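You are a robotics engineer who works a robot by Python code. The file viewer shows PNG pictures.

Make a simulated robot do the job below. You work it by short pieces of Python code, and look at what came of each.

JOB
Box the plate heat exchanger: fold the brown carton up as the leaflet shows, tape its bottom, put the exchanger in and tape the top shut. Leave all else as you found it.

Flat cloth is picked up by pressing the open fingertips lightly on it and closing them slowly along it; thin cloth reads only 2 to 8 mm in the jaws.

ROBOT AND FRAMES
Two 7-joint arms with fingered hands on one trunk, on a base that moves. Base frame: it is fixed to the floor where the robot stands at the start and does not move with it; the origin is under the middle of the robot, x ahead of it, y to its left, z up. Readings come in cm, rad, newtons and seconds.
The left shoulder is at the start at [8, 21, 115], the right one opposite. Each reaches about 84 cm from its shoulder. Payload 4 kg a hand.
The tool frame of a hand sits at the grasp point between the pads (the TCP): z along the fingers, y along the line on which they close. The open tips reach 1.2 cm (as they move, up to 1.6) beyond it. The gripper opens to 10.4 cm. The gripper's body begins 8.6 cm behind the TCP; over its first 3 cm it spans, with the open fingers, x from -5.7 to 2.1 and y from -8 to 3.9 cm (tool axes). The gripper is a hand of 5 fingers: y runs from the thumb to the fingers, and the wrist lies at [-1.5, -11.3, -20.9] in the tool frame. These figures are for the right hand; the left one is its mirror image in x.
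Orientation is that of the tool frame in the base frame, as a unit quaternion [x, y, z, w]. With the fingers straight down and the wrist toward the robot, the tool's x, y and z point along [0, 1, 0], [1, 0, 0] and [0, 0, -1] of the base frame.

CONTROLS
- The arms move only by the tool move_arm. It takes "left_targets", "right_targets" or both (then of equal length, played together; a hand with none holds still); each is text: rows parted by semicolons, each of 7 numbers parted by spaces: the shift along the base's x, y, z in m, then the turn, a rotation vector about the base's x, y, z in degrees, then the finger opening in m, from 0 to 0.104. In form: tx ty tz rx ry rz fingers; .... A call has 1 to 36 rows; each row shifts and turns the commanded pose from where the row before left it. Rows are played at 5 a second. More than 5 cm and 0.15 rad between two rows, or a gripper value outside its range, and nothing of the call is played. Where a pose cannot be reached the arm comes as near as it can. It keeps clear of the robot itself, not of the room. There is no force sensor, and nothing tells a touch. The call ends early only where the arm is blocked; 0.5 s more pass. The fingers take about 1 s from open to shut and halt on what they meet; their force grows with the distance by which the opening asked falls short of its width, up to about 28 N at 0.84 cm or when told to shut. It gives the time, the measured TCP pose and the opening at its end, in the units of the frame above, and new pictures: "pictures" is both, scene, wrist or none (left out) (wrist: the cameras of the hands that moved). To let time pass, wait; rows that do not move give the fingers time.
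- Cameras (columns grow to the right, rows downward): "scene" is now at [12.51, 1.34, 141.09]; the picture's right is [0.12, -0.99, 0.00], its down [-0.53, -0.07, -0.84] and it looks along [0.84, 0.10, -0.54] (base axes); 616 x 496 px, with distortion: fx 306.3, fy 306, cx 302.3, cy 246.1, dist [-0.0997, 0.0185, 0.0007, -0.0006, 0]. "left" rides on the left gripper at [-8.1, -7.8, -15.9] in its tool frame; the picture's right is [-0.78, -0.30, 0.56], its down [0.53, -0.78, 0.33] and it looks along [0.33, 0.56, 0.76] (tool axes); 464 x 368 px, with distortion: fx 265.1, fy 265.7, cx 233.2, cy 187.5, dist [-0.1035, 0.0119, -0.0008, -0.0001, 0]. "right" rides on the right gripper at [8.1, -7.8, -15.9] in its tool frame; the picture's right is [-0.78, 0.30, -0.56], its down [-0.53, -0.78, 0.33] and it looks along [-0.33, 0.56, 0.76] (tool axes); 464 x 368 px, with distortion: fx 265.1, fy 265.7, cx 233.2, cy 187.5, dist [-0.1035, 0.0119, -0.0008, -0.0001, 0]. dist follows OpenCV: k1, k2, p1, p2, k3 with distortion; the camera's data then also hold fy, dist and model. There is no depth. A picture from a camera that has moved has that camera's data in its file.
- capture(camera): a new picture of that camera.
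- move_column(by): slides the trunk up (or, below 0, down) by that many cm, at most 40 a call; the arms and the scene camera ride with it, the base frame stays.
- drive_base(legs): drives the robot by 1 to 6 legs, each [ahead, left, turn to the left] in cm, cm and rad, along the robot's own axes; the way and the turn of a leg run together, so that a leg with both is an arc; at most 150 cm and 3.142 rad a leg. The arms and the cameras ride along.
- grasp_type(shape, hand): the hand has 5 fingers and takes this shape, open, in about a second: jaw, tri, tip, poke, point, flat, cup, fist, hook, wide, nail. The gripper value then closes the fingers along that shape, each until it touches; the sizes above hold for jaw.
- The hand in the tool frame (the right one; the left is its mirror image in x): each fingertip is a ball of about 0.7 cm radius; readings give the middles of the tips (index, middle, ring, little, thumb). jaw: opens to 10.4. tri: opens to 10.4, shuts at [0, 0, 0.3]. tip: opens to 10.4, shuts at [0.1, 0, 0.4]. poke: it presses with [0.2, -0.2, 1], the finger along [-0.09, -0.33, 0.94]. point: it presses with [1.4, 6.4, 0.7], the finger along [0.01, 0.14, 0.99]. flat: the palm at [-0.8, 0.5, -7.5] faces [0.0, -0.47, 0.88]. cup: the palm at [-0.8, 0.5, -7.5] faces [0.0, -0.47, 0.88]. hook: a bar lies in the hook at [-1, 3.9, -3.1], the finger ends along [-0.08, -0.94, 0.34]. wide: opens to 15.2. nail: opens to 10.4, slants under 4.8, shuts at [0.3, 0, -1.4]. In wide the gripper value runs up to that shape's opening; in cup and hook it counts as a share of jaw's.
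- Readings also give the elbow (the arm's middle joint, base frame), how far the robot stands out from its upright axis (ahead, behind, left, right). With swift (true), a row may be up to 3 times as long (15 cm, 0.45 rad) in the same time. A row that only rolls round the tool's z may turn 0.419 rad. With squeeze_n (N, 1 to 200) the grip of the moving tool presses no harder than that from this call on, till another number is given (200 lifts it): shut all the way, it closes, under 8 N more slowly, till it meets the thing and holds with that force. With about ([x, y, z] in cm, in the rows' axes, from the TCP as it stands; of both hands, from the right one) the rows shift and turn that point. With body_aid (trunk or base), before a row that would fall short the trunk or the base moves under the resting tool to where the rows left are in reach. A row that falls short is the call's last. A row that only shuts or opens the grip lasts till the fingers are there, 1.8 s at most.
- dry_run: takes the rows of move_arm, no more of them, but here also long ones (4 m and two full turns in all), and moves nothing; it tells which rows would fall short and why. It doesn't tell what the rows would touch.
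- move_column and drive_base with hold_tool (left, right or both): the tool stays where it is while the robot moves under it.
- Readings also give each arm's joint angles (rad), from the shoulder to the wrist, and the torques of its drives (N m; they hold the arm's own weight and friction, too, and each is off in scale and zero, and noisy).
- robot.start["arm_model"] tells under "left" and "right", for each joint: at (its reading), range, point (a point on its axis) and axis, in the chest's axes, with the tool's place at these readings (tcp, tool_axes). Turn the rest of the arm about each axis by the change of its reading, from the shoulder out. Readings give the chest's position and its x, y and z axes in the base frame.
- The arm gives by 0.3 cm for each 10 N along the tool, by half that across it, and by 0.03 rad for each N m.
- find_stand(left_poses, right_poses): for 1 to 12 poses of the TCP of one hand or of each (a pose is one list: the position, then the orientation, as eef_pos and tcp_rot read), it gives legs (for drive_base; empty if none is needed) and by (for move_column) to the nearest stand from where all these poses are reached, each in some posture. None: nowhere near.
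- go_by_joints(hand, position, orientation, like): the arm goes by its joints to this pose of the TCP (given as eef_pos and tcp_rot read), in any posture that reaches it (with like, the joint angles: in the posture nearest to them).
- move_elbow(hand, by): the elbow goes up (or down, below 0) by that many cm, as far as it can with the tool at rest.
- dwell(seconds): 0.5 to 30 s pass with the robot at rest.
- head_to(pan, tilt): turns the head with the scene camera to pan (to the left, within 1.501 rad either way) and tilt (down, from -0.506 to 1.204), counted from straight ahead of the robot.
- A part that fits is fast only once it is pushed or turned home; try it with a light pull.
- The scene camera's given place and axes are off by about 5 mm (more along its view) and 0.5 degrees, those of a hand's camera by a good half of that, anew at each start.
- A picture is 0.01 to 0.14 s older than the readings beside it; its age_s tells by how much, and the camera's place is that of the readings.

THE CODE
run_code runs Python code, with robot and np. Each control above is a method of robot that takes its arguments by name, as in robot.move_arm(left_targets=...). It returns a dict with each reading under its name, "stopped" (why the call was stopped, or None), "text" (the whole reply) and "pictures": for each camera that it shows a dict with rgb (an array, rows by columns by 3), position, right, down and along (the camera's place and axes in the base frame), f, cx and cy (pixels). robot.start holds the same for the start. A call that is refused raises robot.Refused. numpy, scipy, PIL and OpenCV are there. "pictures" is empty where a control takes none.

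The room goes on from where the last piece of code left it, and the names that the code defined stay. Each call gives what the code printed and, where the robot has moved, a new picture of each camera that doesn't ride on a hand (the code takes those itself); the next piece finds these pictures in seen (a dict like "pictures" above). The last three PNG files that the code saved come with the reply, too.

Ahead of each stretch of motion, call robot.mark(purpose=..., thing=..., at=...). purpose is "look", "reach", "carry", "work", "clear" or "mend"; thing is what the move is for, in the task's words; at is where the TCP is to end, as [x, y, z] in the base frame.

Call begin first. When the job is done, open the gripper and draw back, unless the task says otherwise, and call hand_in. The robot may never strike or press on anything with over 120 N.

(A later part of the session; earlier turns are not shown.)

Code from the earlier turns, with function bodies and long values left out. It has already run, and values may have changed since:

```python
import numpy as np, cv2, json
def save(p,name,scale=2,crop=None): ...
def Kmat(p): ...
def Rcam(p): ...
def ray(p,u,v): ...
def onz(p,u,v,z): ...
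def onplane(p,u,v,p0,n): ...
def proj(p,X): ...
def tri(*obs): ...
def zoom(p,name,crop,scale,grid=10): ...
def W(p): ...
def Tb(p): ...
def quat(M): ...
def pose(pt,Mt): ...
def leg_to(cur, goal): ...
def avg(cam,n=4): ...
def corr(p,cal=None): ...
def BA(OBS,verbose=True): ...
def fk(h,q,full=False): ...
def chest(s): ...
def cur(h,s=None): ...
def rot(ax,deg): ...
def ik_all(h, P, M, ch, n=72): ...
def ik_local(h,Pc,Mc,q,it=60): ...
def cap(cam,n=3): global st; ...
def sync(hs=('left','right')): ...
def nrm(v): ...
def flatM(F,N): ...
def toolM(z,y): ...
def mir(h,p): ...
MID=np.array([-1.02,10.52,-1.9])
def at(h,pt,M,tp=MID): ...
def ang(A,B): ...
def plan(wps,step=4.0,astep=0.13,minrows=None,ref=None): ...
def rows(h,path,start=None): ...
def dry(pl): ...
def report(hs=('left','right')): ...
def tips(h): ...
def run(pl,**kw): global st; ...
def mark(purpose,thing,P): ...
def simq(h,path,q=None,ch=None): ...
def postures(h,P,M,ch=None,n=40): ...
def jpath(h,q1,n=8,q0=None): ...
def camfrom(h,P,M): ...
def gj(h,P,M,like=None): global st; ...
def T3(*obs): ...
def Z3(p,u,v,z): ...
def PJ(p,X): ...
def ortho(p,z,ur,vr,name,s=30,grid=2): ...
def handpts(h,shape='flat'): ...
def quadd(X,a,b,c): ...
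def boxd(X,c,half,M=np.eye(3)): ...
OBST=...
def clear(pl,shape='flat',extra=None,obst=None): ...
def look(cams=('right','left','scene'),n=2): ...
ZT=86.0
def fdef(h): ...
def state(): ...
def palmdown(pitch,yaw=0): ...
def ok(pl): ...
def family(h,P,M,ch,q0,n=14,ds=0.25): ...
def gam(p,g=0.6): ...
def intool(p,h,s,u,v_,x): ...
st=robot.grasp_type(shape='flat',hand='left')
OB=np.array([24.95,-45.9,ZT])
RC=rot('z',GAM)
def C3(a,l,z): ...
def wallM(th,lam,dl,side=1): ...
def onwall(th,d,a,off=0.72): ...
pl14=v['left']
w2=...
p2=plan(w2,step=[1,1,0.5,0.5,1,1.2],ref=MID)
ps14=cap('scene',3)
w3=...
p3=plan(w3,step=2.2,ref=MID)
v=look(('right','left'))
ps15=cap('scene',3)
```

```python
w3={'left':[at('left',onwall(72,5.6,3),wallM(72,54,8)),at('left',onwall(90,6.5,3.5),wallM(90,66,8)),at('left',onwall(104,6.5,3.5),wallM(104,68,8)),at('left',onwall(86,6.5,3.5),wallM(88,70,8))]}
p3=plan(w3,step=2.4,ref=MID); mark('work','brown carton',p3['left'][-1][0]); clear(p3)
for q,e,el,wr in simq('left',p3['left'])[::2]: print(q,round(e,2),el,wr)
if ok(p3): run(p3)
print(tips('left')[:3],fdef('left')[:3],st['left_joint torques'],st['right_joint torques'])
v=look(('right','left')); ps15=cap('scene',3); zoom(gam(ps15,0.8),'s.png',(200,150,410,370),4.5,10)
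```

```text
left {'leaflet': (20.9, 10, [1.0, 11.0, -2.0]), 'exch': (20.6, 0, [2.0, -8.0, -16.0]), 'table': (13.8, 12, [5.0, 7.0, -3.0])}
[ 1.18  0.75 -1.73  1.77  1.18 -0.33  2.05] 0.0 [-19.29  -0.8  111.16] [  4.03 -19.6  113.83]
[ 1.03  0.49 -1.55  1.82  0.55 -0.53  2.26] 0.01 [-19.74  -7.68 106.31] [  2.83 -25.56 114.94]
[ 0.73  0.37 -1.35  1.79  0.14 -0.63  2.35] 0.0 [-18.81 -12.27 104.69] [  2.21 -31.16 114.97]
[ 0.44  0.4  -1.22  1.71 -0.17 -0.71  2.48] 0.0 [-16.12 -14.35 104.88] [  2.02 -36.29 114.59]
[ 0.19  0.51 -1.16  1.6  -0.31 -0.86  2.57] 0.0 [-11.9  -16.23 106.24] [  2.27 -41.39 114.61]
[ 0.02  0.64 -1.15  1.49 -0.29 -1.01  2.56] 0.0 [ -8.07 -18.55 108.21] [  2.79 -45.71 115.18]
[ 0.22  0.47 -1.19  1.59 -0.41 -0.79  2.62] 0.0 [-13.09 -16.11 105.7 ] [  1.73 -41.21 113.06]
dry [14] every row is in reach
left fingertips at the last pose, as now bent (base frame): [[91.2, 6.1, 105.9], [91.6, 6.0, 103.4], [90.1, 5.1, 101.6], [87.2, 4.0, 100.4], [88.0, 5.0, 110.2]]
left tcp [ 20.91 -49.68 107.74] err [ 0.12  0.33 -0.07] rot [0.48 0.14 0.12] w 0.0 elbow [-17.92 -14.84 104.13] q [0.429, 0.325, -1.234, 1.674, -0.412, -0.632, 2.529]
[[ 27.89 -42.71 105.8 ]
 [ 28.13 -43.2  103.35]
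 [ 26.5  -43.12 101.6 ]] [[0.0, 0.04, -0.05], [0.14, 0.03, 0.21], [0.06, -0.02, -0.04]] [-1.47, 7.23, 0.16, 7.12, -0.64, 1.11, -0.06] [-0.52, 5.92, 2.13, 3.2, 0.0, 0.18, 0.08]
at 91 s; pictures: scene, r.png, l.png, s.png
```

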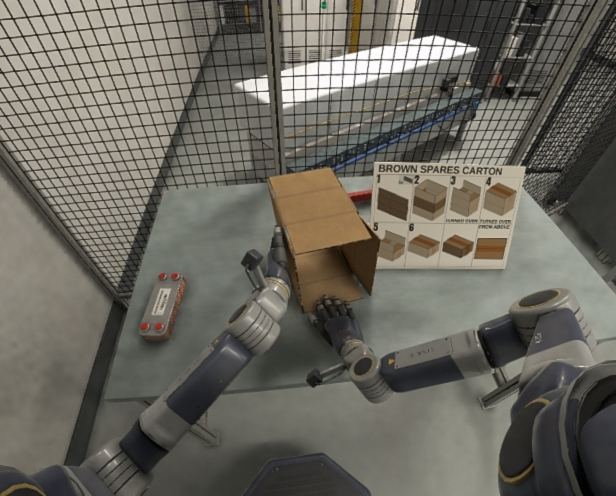

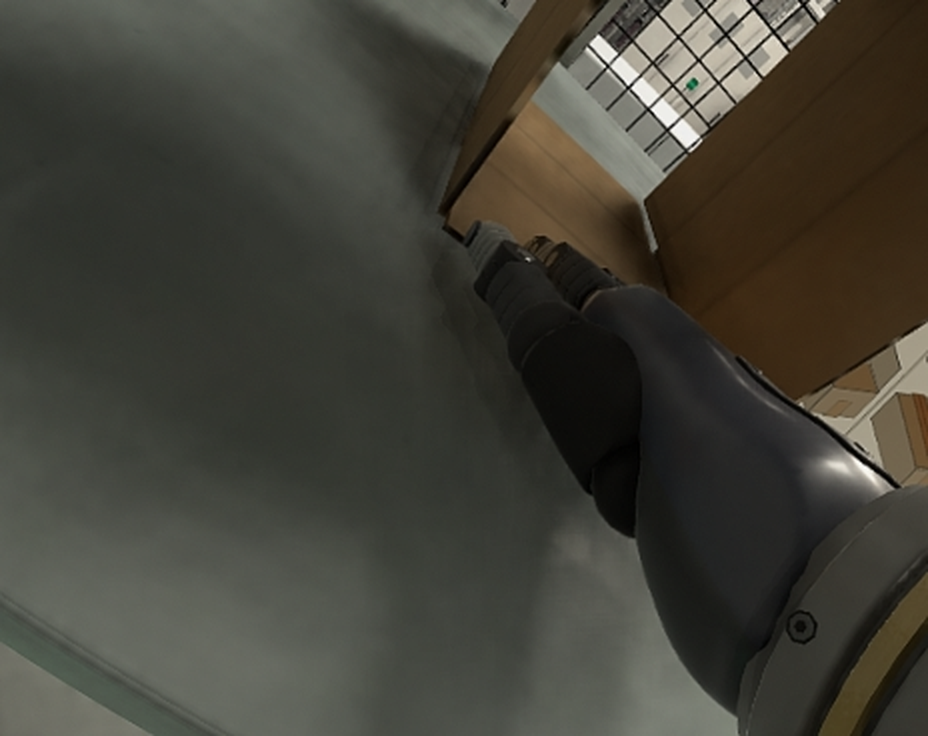

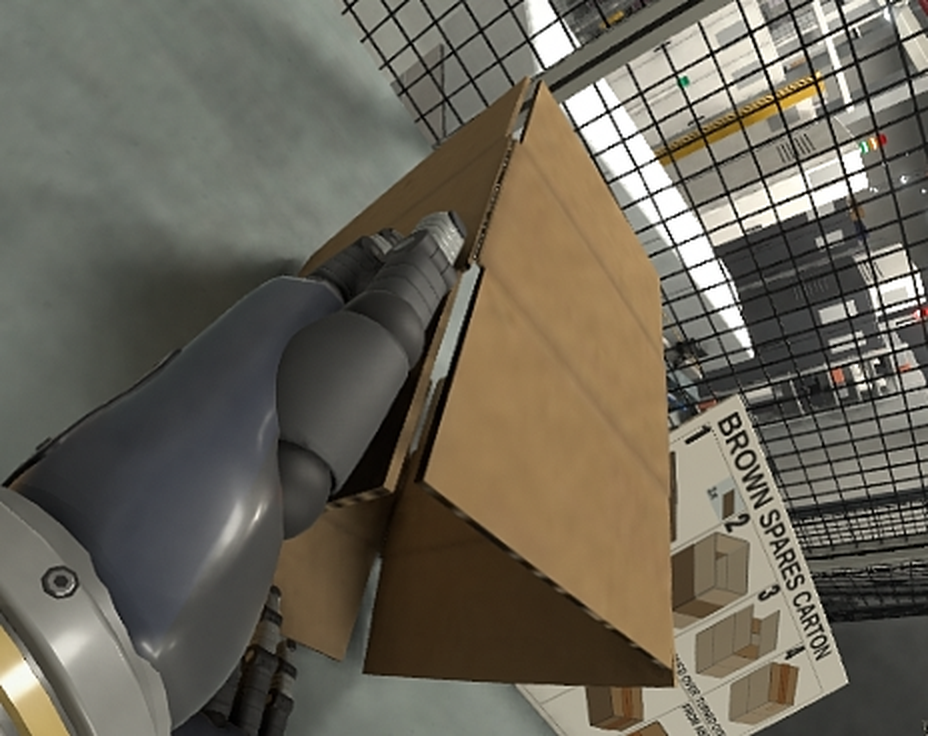

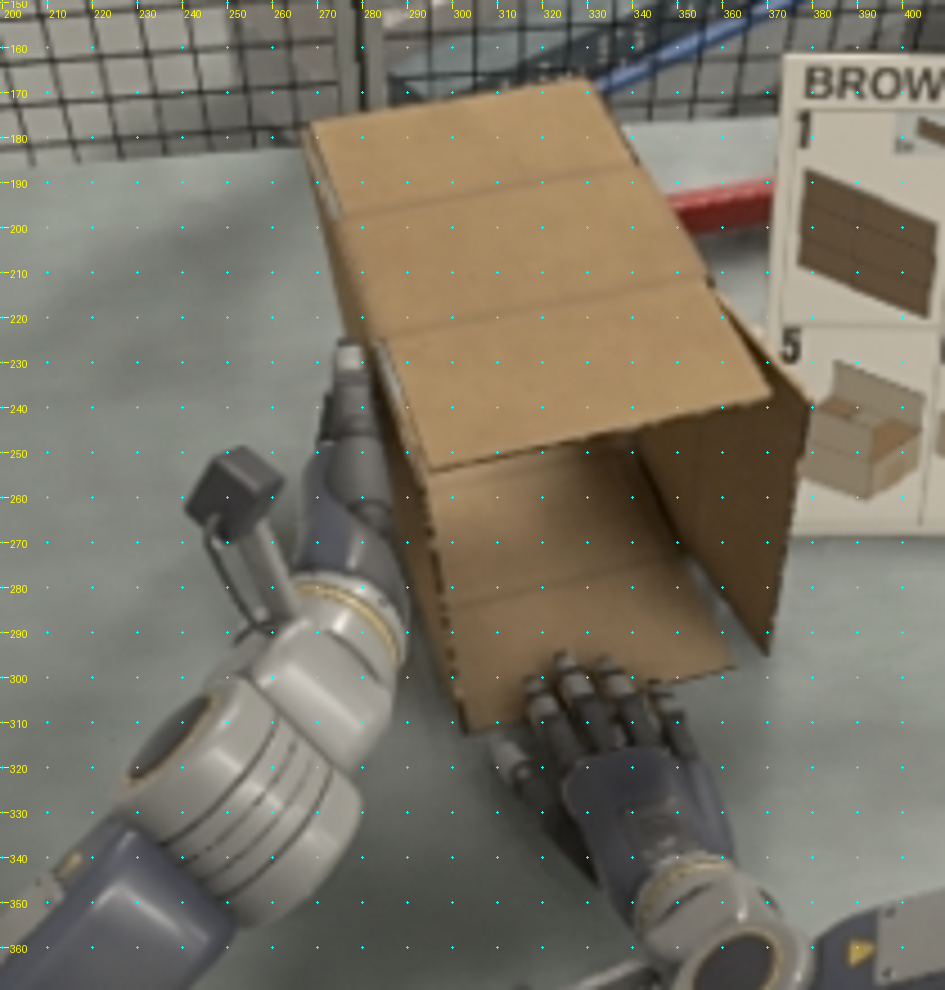

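```python
pl15,pr15=v['left'],v['right']
def inC(X): return RC.T@(np.array(X)-OB)
for n,o in {'A near flap':((ps15,294.7,253.7),(pl15,211,240)),'D near flap':((ps15,371,236.3),(pl15,336.5,333)),'A far flap':((ps15,268.7,177),(pl15,270,40.5)),'D far flap':((ps15,330,166),(pl15,329,137)),
            'A near hinge':((ps15,283.7,225),(pl15,240.5,133)),'DC flap top':((ps15,379,238),(pl15,337,343)),'DC flap bot':((ps15,370,295),(pl15,181.5,336)),'BC flap corner':((ps15,362.7,297.5),(pl15,172,329))}.items():
    X,e=T3(*o); print(n,X,inC(X),e)
print(inC(Z3(ps15,303.3,312.5,ZT+.15)),inC(Z3(pr15,221.5,113,ZT+.3)))
```

```text
A near flap [ 16.37 -45.58 110.99] [-8.38  1.84 24.99] [0.05, 0.05]
D near flap [ 19.29 -61.71 110.74] [ -8.4  -14.54  24.74] [0.01, 0.01]
A far flap [ 42.55 -41.77 110.59] [18.05  0.92 24.59] [0.15, 0.15]
D far flap [ 45.59 -57.88 110.54] [ 18.16 -15.48  24.54] [0.0, 0.0]
A near hinge [ 24.31 -44.16 111.03] [-0.32  1.83 25.03] [0.14, 0.14]
DC flap top [ 19.16 -63.5  110.13] [ -8.85 -16.28  24.13] [0.02, 0.02]
DC flap bot [ 19.64 -65.58  86.97] [ -8.74 -18.42   0.97] [0.04, 0.04]
BC flap corner [ 19.65 -63.72  86.46] [ -8.4  -16.59   0.46] [0.25, 0.25]
[-8.01  0.04  0.15] [-8.77  0.07  0.3 ]
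at 91 s; pictures: none, as the robot has not moved
```

```python
HL=wallM(90,86,9)
p=plan({'left':[at('left',C3(3.6,3.6,16),wallM(89,76,9)),at('left',C3(5.2,3.6,12.6),HL)]},step=2.5,ref=MID)
mark('reach','brown carton',p['left'][-1][0])
if ok(p): run(p)
ps16=cap('scene',4); pl16=cap('left'); pr16=cap('right'); zoom(gam(ps16,0.8),'s.png',(240,150,410,330),6,10); save(pl16,'l.png',2)
```

```text
dry [5] every row is in reach
left fingertips at the last pose, as now bent (base frame): [[91.3, 7.9, 100.8], [92.3, 8.0, 98.5], [91.2, 7.8, 96.4], [88.6, 7.0, 94.3], [87.2, 6.3, 104.1]]
left tcp [ 21.3  -48.04 100.1 ] err [ 0.01  0.19 -0.17] rot [ 0.37 -0.11 -0.13] w 0.0 elbow [-27.21 -24.9  103.36] q [-1.58, 0.162, 1.232, 1.346, -0.534, 0.12, 1.979]
at 95 s; pictures: scene, s.png, l.png
```

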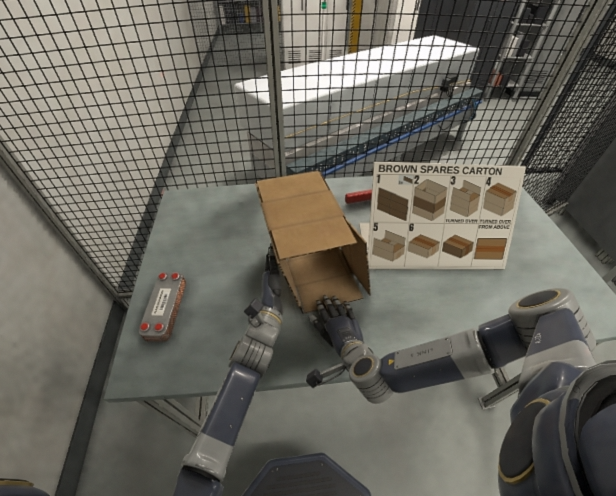

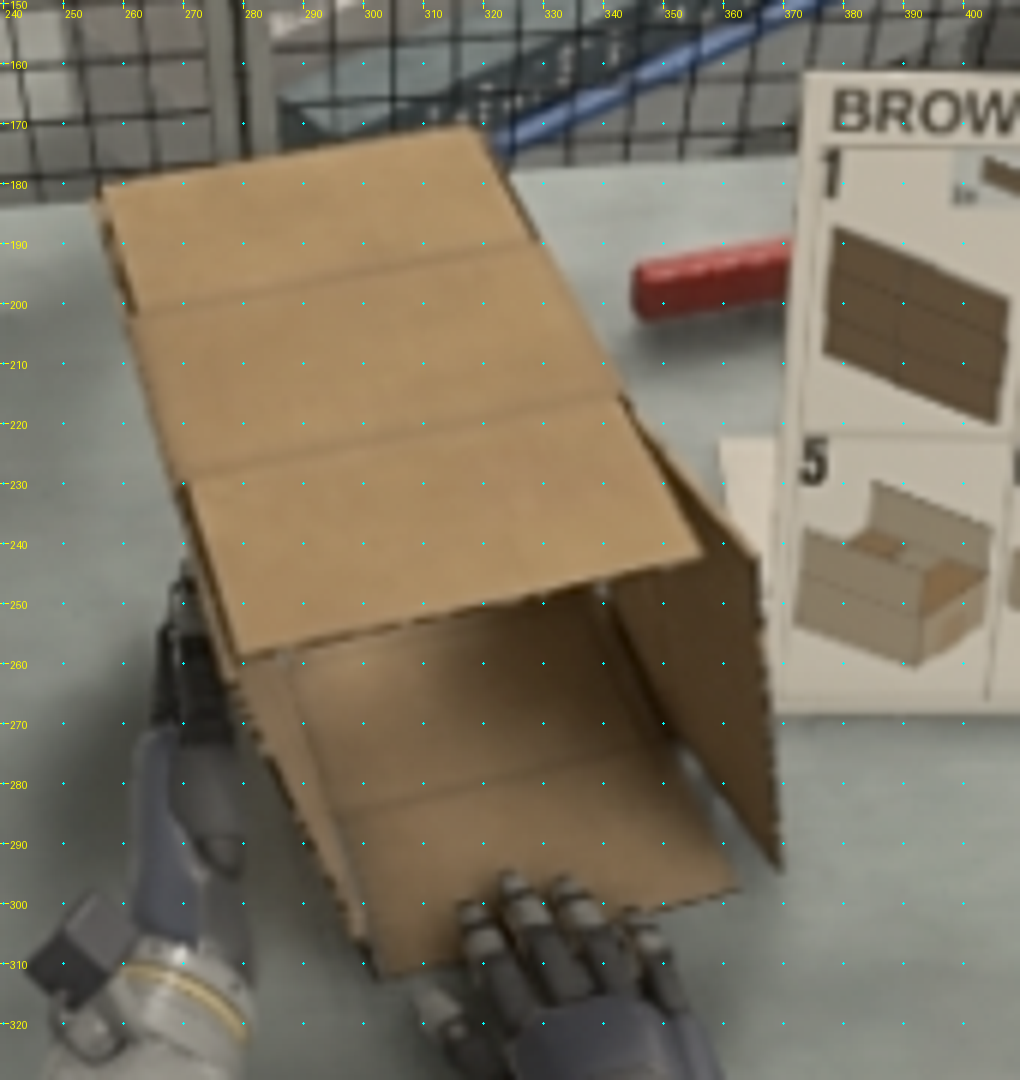

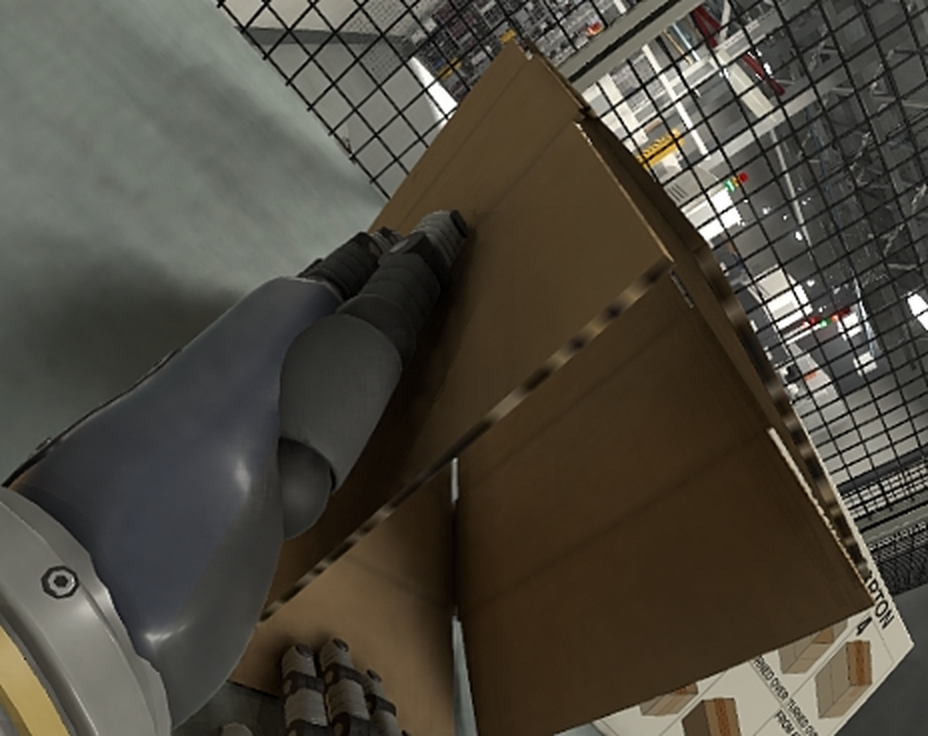

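```python
def theta_from(p,uv):
    # near-left corner of the top short flap
    best=min(((np.linalg.norm(PJ(p,C3(-8.35,24.3*np.cos(np.radians(t))-0.3,0.35+24.3*np.sin(np.radians(t))))[0]-uv),t) for t in np.arange(20,130,0.25)))
    return best
print(theta_from(ps15,[294.7,253.7]),theta_from(ps16,[279,258.3]))
p=plan({'left':[at('left',onwall(62,10,4.5),wallM(62,70,9))]},step=2.0,ref=MID)
mark('look','brown carton',p['left'][-1][0])
if ok(p): run(p)
ps17=cap('scene',4); pl17=cap('left'); zoom(gam(ps17,0.8),'s.png',(200,150,410,330),5,10); save(pl17,'l.png',2)
```

```text
(np.float64(1.0344088495215986), np.float64(85.0)) (np.float64(1.805922833102222), np.float64(77.5))
dry [5] every row is in reach
left fingertips at the last pose, as now bent (base frame): [[88.8, 11.9, 100.2], [89.7, 10.9, 98.0], [88.6, 9.5, 96.3], [86.1, 7.9, 95.0], [84.6, 12.6, 103.5]]
left tcp [ 20.24 -41.83 104.39] err [-0.04  0.26  0.16] rot [0.24 0.04 0.21] w 0.0 elbow [-26.82 -16.87 103.23] q [-1.496, -0.094, 1.08, 1.478, -0.487, 0.175, 2.724]
at 98 s; pictures: scene, s.png, l.png
```

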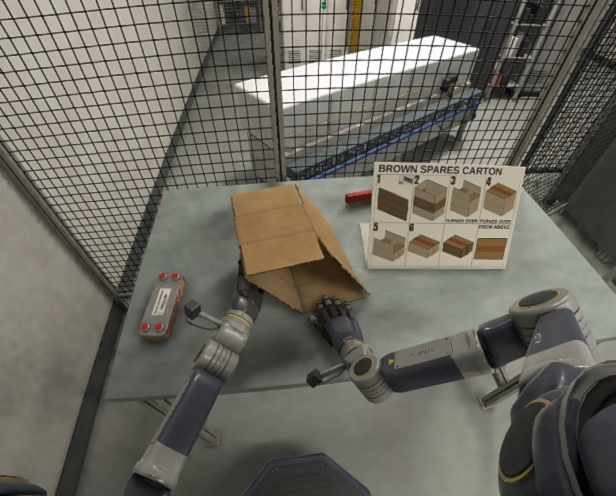

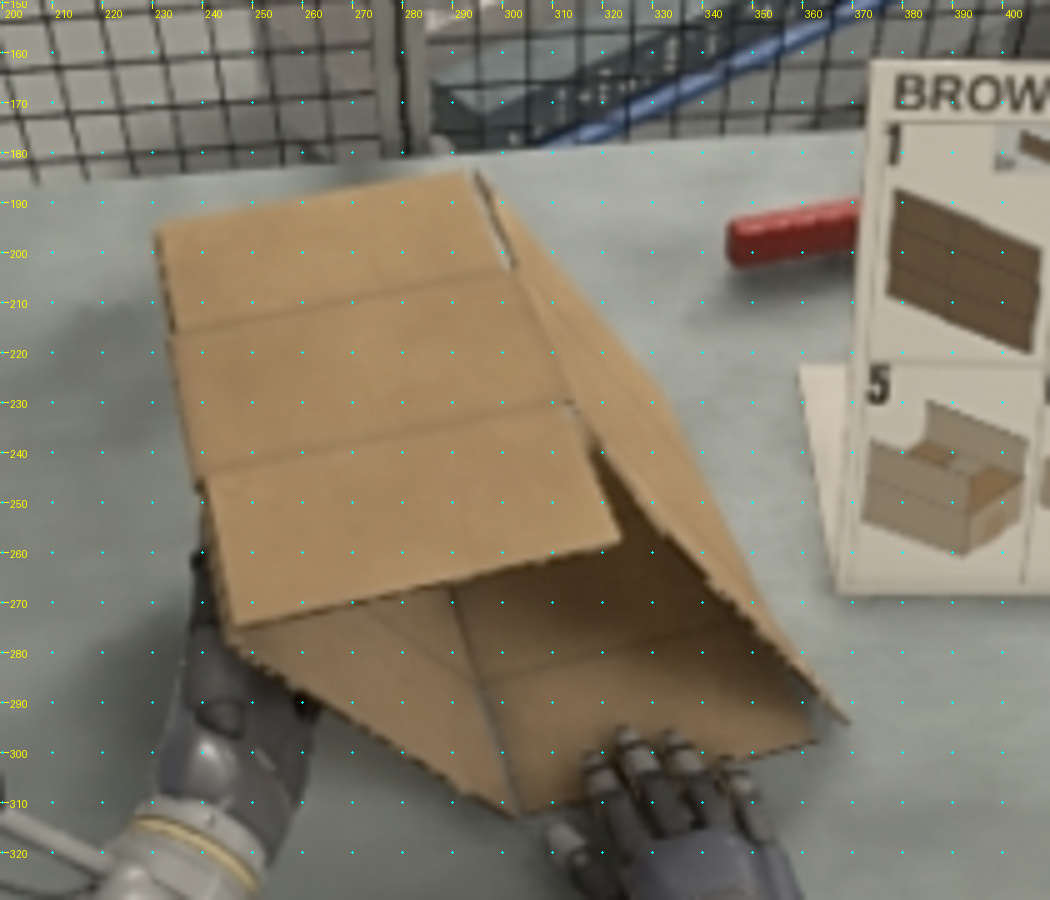

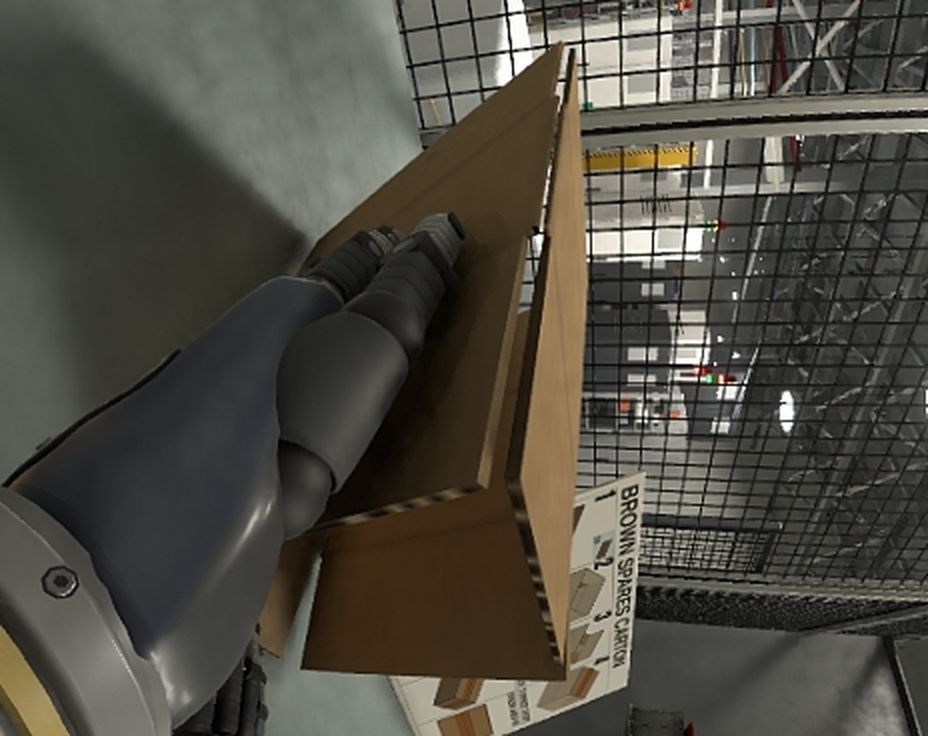

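```python
print(theta_from(ps17,[246.3,274.5]),st['left_joint torques'])
p=plan({'left':[at('left',onwall(36,7,4.0),wallM(50,50,2))]},step=2.2,ref=MID); clear(p)
for q,e,el,wr in simq('left',p['left']): print(q,round(e,2),el,wr)
if ok(p): run(p)
ps18=cap('scene',4); pl18=cap('left'); zoom(gam(ps18,0.8),'s.png',(170,160,400,350),5,10); save(pl18,'l.png',2); print(st['left_joint torques'])
```

```text
(np.float64(1.9515036034024438), np.float64(60.25)) [-0.65, 3.36, -1.16, 8.36, 0.02, 1.41, -0.17]
left {'leaflet': (30.5, 0, [5.0, 7.0, -3.0]), 'exch': (12.5, 4, [2.0, -8.0, -16.0]), 'table': (7.8, 4, [3.0, 10.0, -2.0])}
[-1.68 -0.19  1.24  1.5  -0.57  0.14  2.98] 0.0 [-26.57 -14.41 103.52] [  0.68 -26.97 101.58]
[-1.74 -0.32  1.23  1.54 -0.4   0.11  3.  ] 0.0 [-25.57 -10.65 104.6 ] [  0.84 -24.85 102.34]
[-1.78 -0.45  1.22  1.56 -0.22  0.09  3.  ] 0.0 [-24.52  -7.26 106.1 ] [  1.1  -22.68 103.03]
[-1.8  -0.57  1.19  1.57 -0.04  0.1   3.  ] 0.0 [-23.45  -4.2  107.97] [  1.45 -20.49 103.65]
[-1.83 -0.69  1.16  1.57  0.14  0.12  3.  ] 0.0 [-22.27  -1.4  110.24] [  1.88 -18.26 104.18]
dry [5] every row is in reach
left fingertips at the last pose, as now bent (base frame): [[85.3, 18.4, 97.1], [85.6, 16.7, 95.2], [84.1, 15.0, 94.4], [81.2, 13.4, 94.2], [82.0, 20.4, 101.0]]
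left tcp [ 20.53 -32.84 104.23] err [-0.11  0.16 -0.15] rot [0.33 0.23 0.22] w 0.0 elbow [-22.99  -1.18 109.82] q [-1.801, -0.674, 1.15, 1.585, 0.091, 0.108, 3.026]
[-0.82, -4.02, 1.64, 6.64, -0.04, 1.23, -0.13]
at 100 s; pictures: scene, s.png, l.png
```

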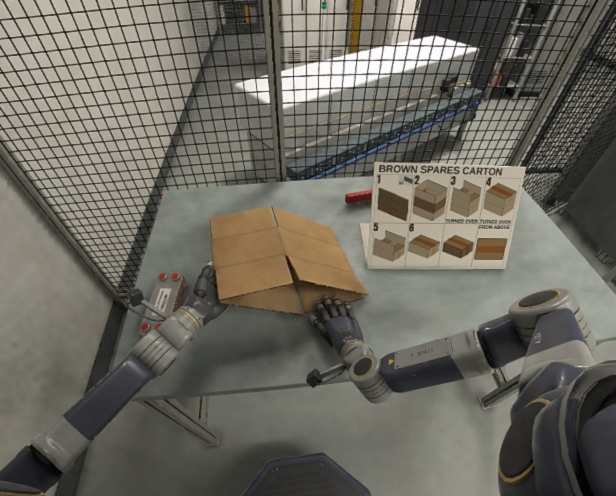

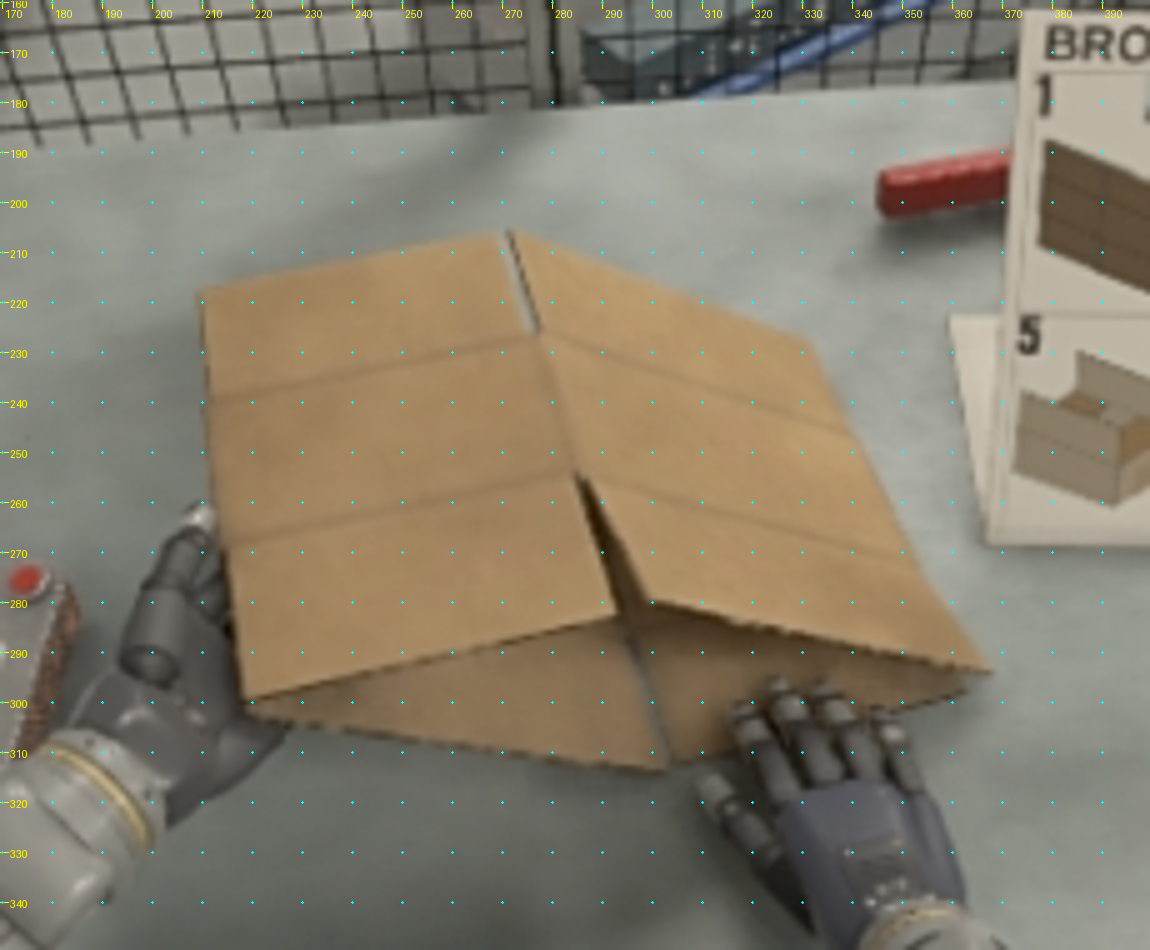

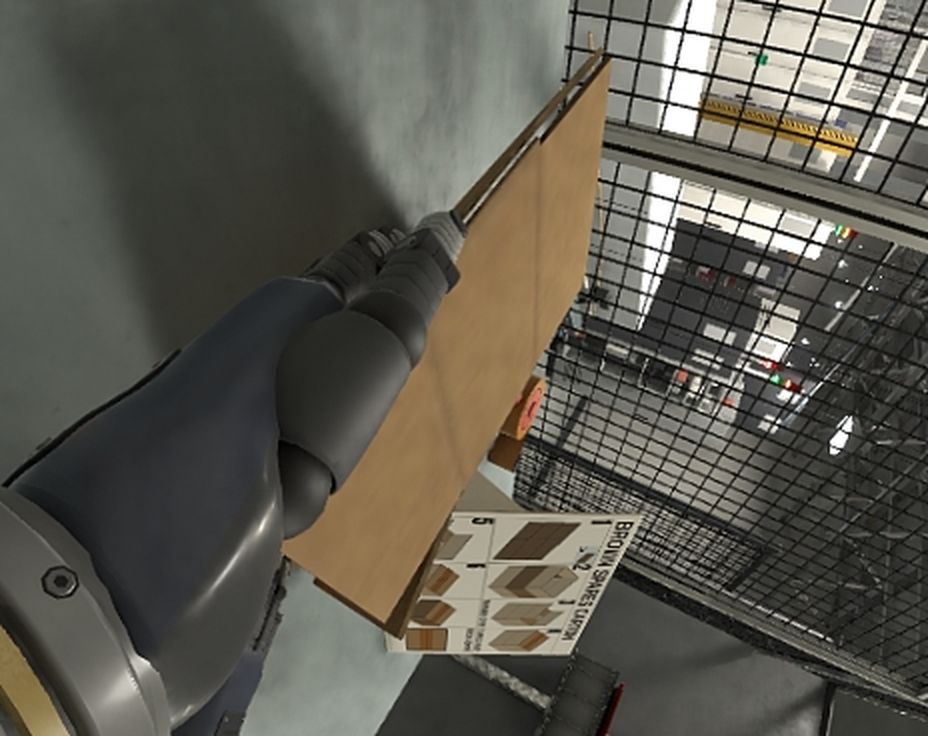

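```python
print(theta_from(ps18,[218.3,299]))
w={'left':[at('left',onwall(22,3.5,3.0),wallM(46,42,-6)),at('left',C3(1.5,25.2,7.8),wallM(52,40,0)),at('left',C3(0,27.5,13),wallM(60,40,0))]}
p=plan(w,step=[1.6,2,3],ref=MID); clear(p)
for q,e,el,wr in simq('left',p['left']): print(q,round(e,2),el,wr)
mark('mend','brown carton',p['left'][-1][0])
if ok(p): run(p)
ps19=cap('scene',4); pl19=cap('left'); zoom(gam(ps19,0.8),'s.png',(170,160,400,350),5,10); save(pl19,'l.png',2); print(st['left_joint torques'])
```

```text
(np.float64(1.6777452484223478), np.float64(39.25))
left {'leaflet': (37.1, 0, [3.0, 10.0, -2.0]), 'exch': (6.5, 7, [-1.0, 10.0, -2.0]), 'table': (5.7, 3, [3.0, 10.0, -2.0])}
[-1.83 -0.75  1.14  1.57  0.22  0.12  3.  ] 0.01 [-21.78   0.05 111.46] [  1.92 -16.99 104.27]
[-1.84 -0.82  1.11  1.57  0.31  0.13  3.  ] 0.0 [-21.23   1.46 113.03] [  1.97 -15.67 104.52]
[-1.85 -0.89  1.07  1.57  0.4   0.14  3.  ] 0.0 [-20.6    2.85 114.87] [  2.02 -14.32 105.  ]
[-1.86 -0.98  1.04  1.58  0.5   0.15  3.  ] 0.0 [-19.86   4.23 117.06] [  2.09 -12.94 105.77]
[-1.85 -1.05  1.    1.58  0.54  0.22  3.  ] 0.0 [-19.78   5.25 118.83] [  1.74 -11.25 105.84]
[-1.84 -1.11  0.95  1.57  0.57  0.28  3.  ] 0.0 [-19.66   6.16 120.73] [  1.37  -9.48 106.  ]
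[-1.82 -1.15  0.92  1.57  0.58  0.34  3.  ] 0.3 [-20.16   6.73 121.83] [  0.72  -8.03 106.01]
[-1.77 -1.15  0.9   1.58  0.54  0.37  3.  ] 0.96 [-21.46   6.95 121.85] [ -0.23  -7.06 105.81]
[-1.69 -1.15  0.94  1.7   0.46  0.24  3.  ] 1.8 [-23.81   7.16 121.79] [ -1.51  -7.71 108.16]
[-1.6  -1.15  0.99  1.85  0.4   0.06  3.  ] 3.03 [-26.41   7.14 121.72] [ -3.12  -9.01 111.68]
dry [10] left hand would fall short: row 8, 9, 10 (row 8: joint 2, 7 at its end (1 is at the shoulder); short by 1.6 cm and 0.017 rad; another posture of the arm reaches the last pose; with body_aid the robot looks for a place from which the rows are in reach)
left fingertips at the last pose, as now bent (base frame): [[75.5, 27.4, 100.9], [75.3, 25.9, 98.9], [73.5, 24.4, 98.2], [70.4, 23.1, 98.6], [73.5, 29.4, 105.5]]
[-0.82, -4.02, 1.64, 6.64, -0.04, 1.23, -0.13]
at 100 s; pictures: scene, s.png, l.png
```

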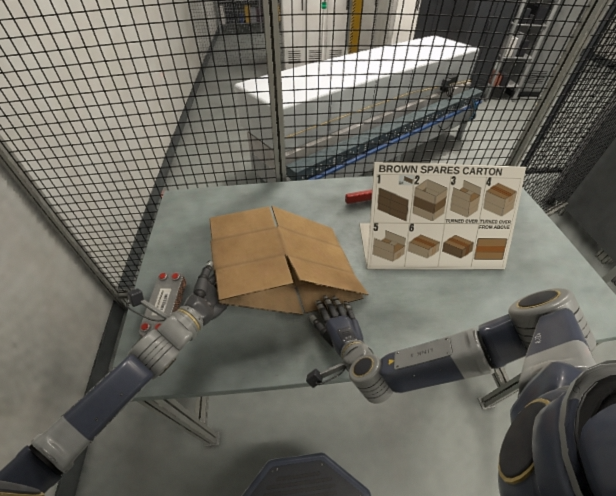

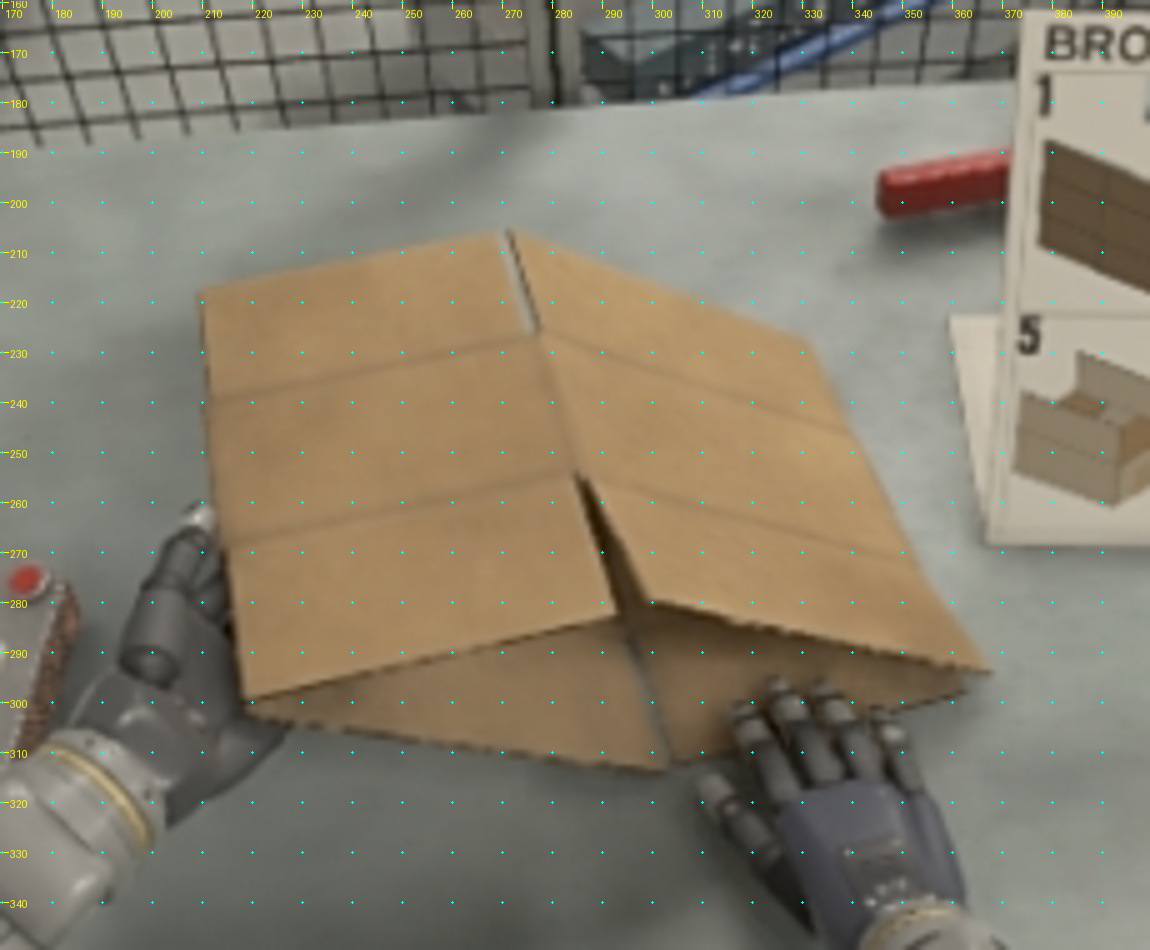

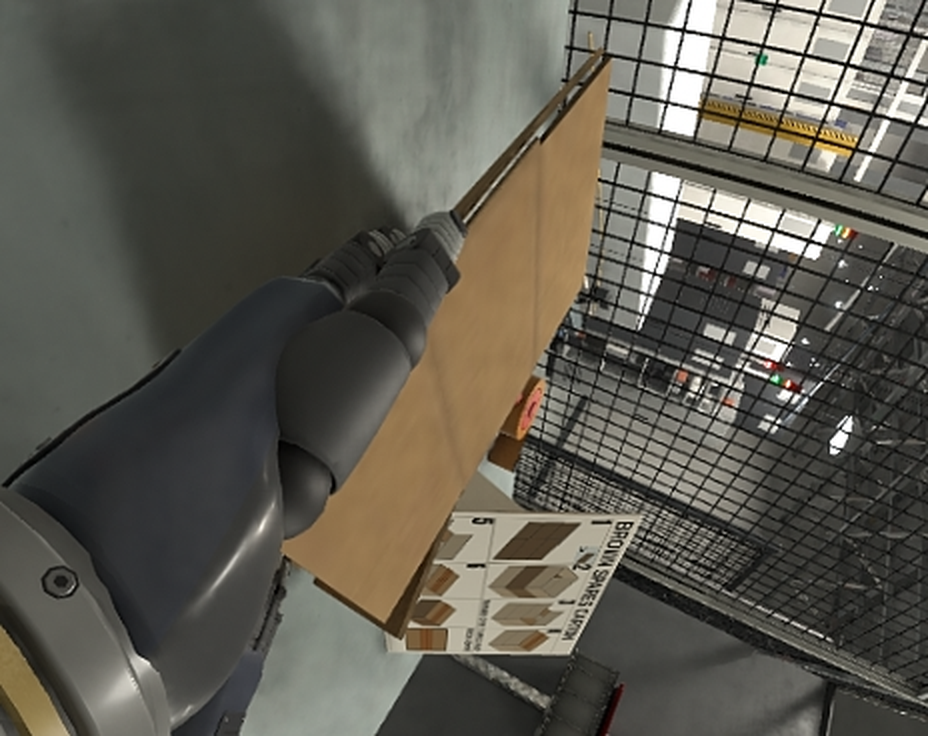

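```python
p={'left':p['left'][:4]}
if ok(p): run(p)
ps19=cap('scene',4); pl19=cap('left'); zoom(gam(ps19,0.8),'s.png',(170,160,400,350),5,10); save(pl19,'l.png',2); print(st['left_joint torques'],[inC(t) for t in tips('left')])
```

```text
dry [4] every row is in reach
left fingertips at the last pose, as now bent (base frame): [[82.0, 22.3, 94.7], [82.1, 20.5, 92.9], [80.5, 18.8, 92.4], [77.5, 17.3, 92.7], [79.5, 24.8, 98.8]]
left tcp [ 20.43 -27.85 102.96] err [0.11 0.17 0.14] rot [-0.01  0.16  0.11] w 0.0 elbow [-20.03   4.41 117.11] q [-1.854, -0.99, 1.037, 1.597, 0.529, 0.148, 2.976]
[-0.68, -6.99, 2.88, 4.98, -0.08, 1.4, -0.05] [array([ 4.05, 21.12,  8.85]), array([ 3.09, 19.51,  7.02]), array([ 0.77, 18.91,  6.57]), array([-2.43, 19.22,  6.9 ]), array([ 3.27, 24.51, 13.05])]
at 101 s; pictures: scene, s.png, l.png
```

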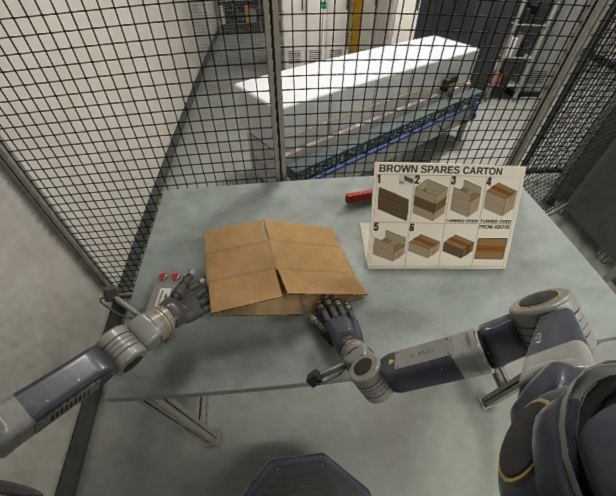

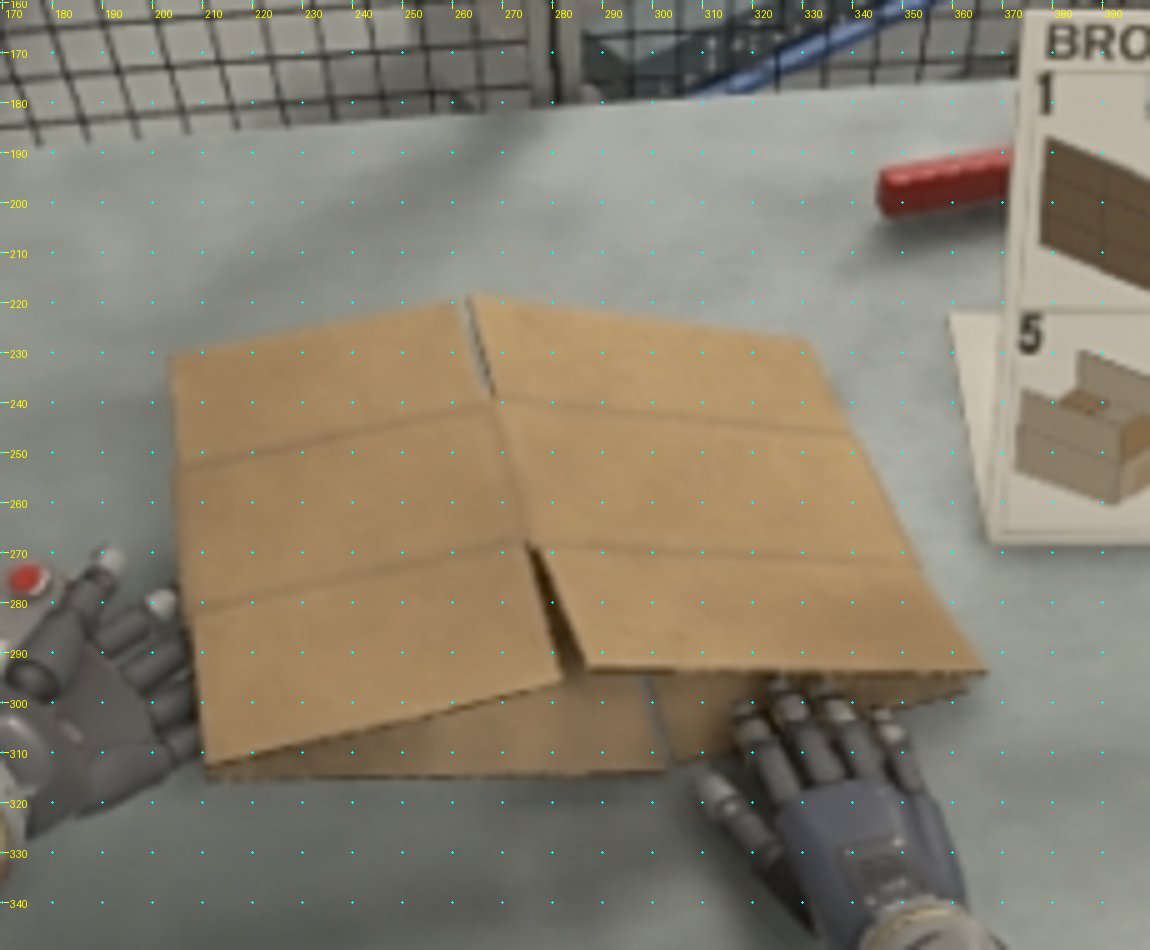

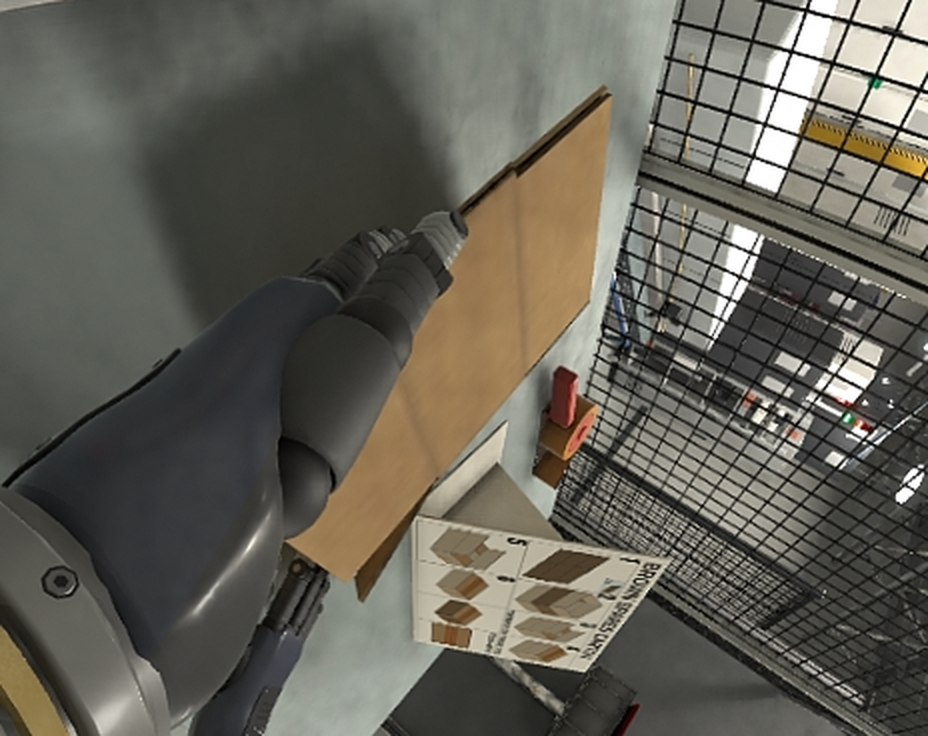

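```python
w={'left':[at('left',C3(2.5,22.5,5.5),wallM(62,46,-4)),at('left',C3(2,26.0,6.5),wallM(80,50,0)),at('left',C3(1,27.5,13),wallM(100,55,0))]}
p=plan(w,step=[1.6,2,3],ref=MID); clear(p)
for q,e,el,wr in simq('left',p['left']): print(q,round(e,2),el,wr)
if ok(p): run(p)
ps19=cap('scene',4); pl19=cap('left'); zoom(gam(ps19,0.8),'s.png',(170,160,400,350),5,10); save(pl19,'l.png',2)
```

```text
left {'leaflet': (41.7, 0, [3.0, 10.0, -2.0]), 'exch': (5.2, 5, [1.0, 11.0, -2.0]), 'table': (3.9, 2, [3.0, 10.0, -2.0])}
[-1.83 -0.96  1.04  1.62  0.49  0.07  2.92] 0.0 [-20.63   4.11 116.35] [  1.55 -13.29 105.88]
[-1.8  -0.93  1.05  1.64  0.44 -0.01  2.86] 0.0 [-21.51   3.82 115.69] [  1.   -13.69 106.16]
[-1.76 -0.91  1.05  1.68  0.39 -0.09  2.81] 0.0 [-22.38   3.52 115.11] [  0.45 -14.11 106.65]
[-1.74 -0.92  1.05  1.71  0.35 -0.16  2.77] 0.0 [-22.86   3.7  115.3 ] [ -0.01 -14.14 107.31]
[-1.72 -0.93  1.04  1.75  0.3  -0.22  2.74] 0.0 [-23.28   3.95 115.6 ] [ -0.5  -14.16 108.09]
[-1.71 -0.93  1.04  1.79  0.25 -0.3   2.71] 0.0 [-23.63   4.05 115.7 ] [ -1.01 -14.55 108.9 ]
[-1.71 -0.93  1.05  1.86  0.18 -0.44  2.67] 0.0 [-23.57   3.9  115.49] [ -1.55 -15.94 110.5 ]
[-1.74 -0.95  1.08  1.94  0.14 -0.61  2.65] 0.0 [-22.79   4.12 115.9 ] [ -2.1  -17.49 112.92]
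[-1.81 -0.98  1.12  2.03  0.12 -0.8   2.62] 0.0 [-21.21   4.39 116.63] [ -2.67 -19.26 115.7 ]
dry [9] every row is in reach
left fingertips at the last pose, as now bent (base frame): [[76.7, 26.3, 101.4], [76.1, 26.4, 98.9], [74.3, 25.6, 97.7], [71.3, 24.2, 97.3], [75.4, 24.5, 106.4]]
left tcp [ 16.12 -26.96 103.25] err [-0.06  0.22 -0.16] rot [0.24 0.01 0.07] w 0.0 elbow [-25.38   0.63 112.09] q [-1.665, -0.763, 1.169, 2.035, 0.183, -0.827, 2.309]
at 103 s; pictures: scene, s.png, l.png
```

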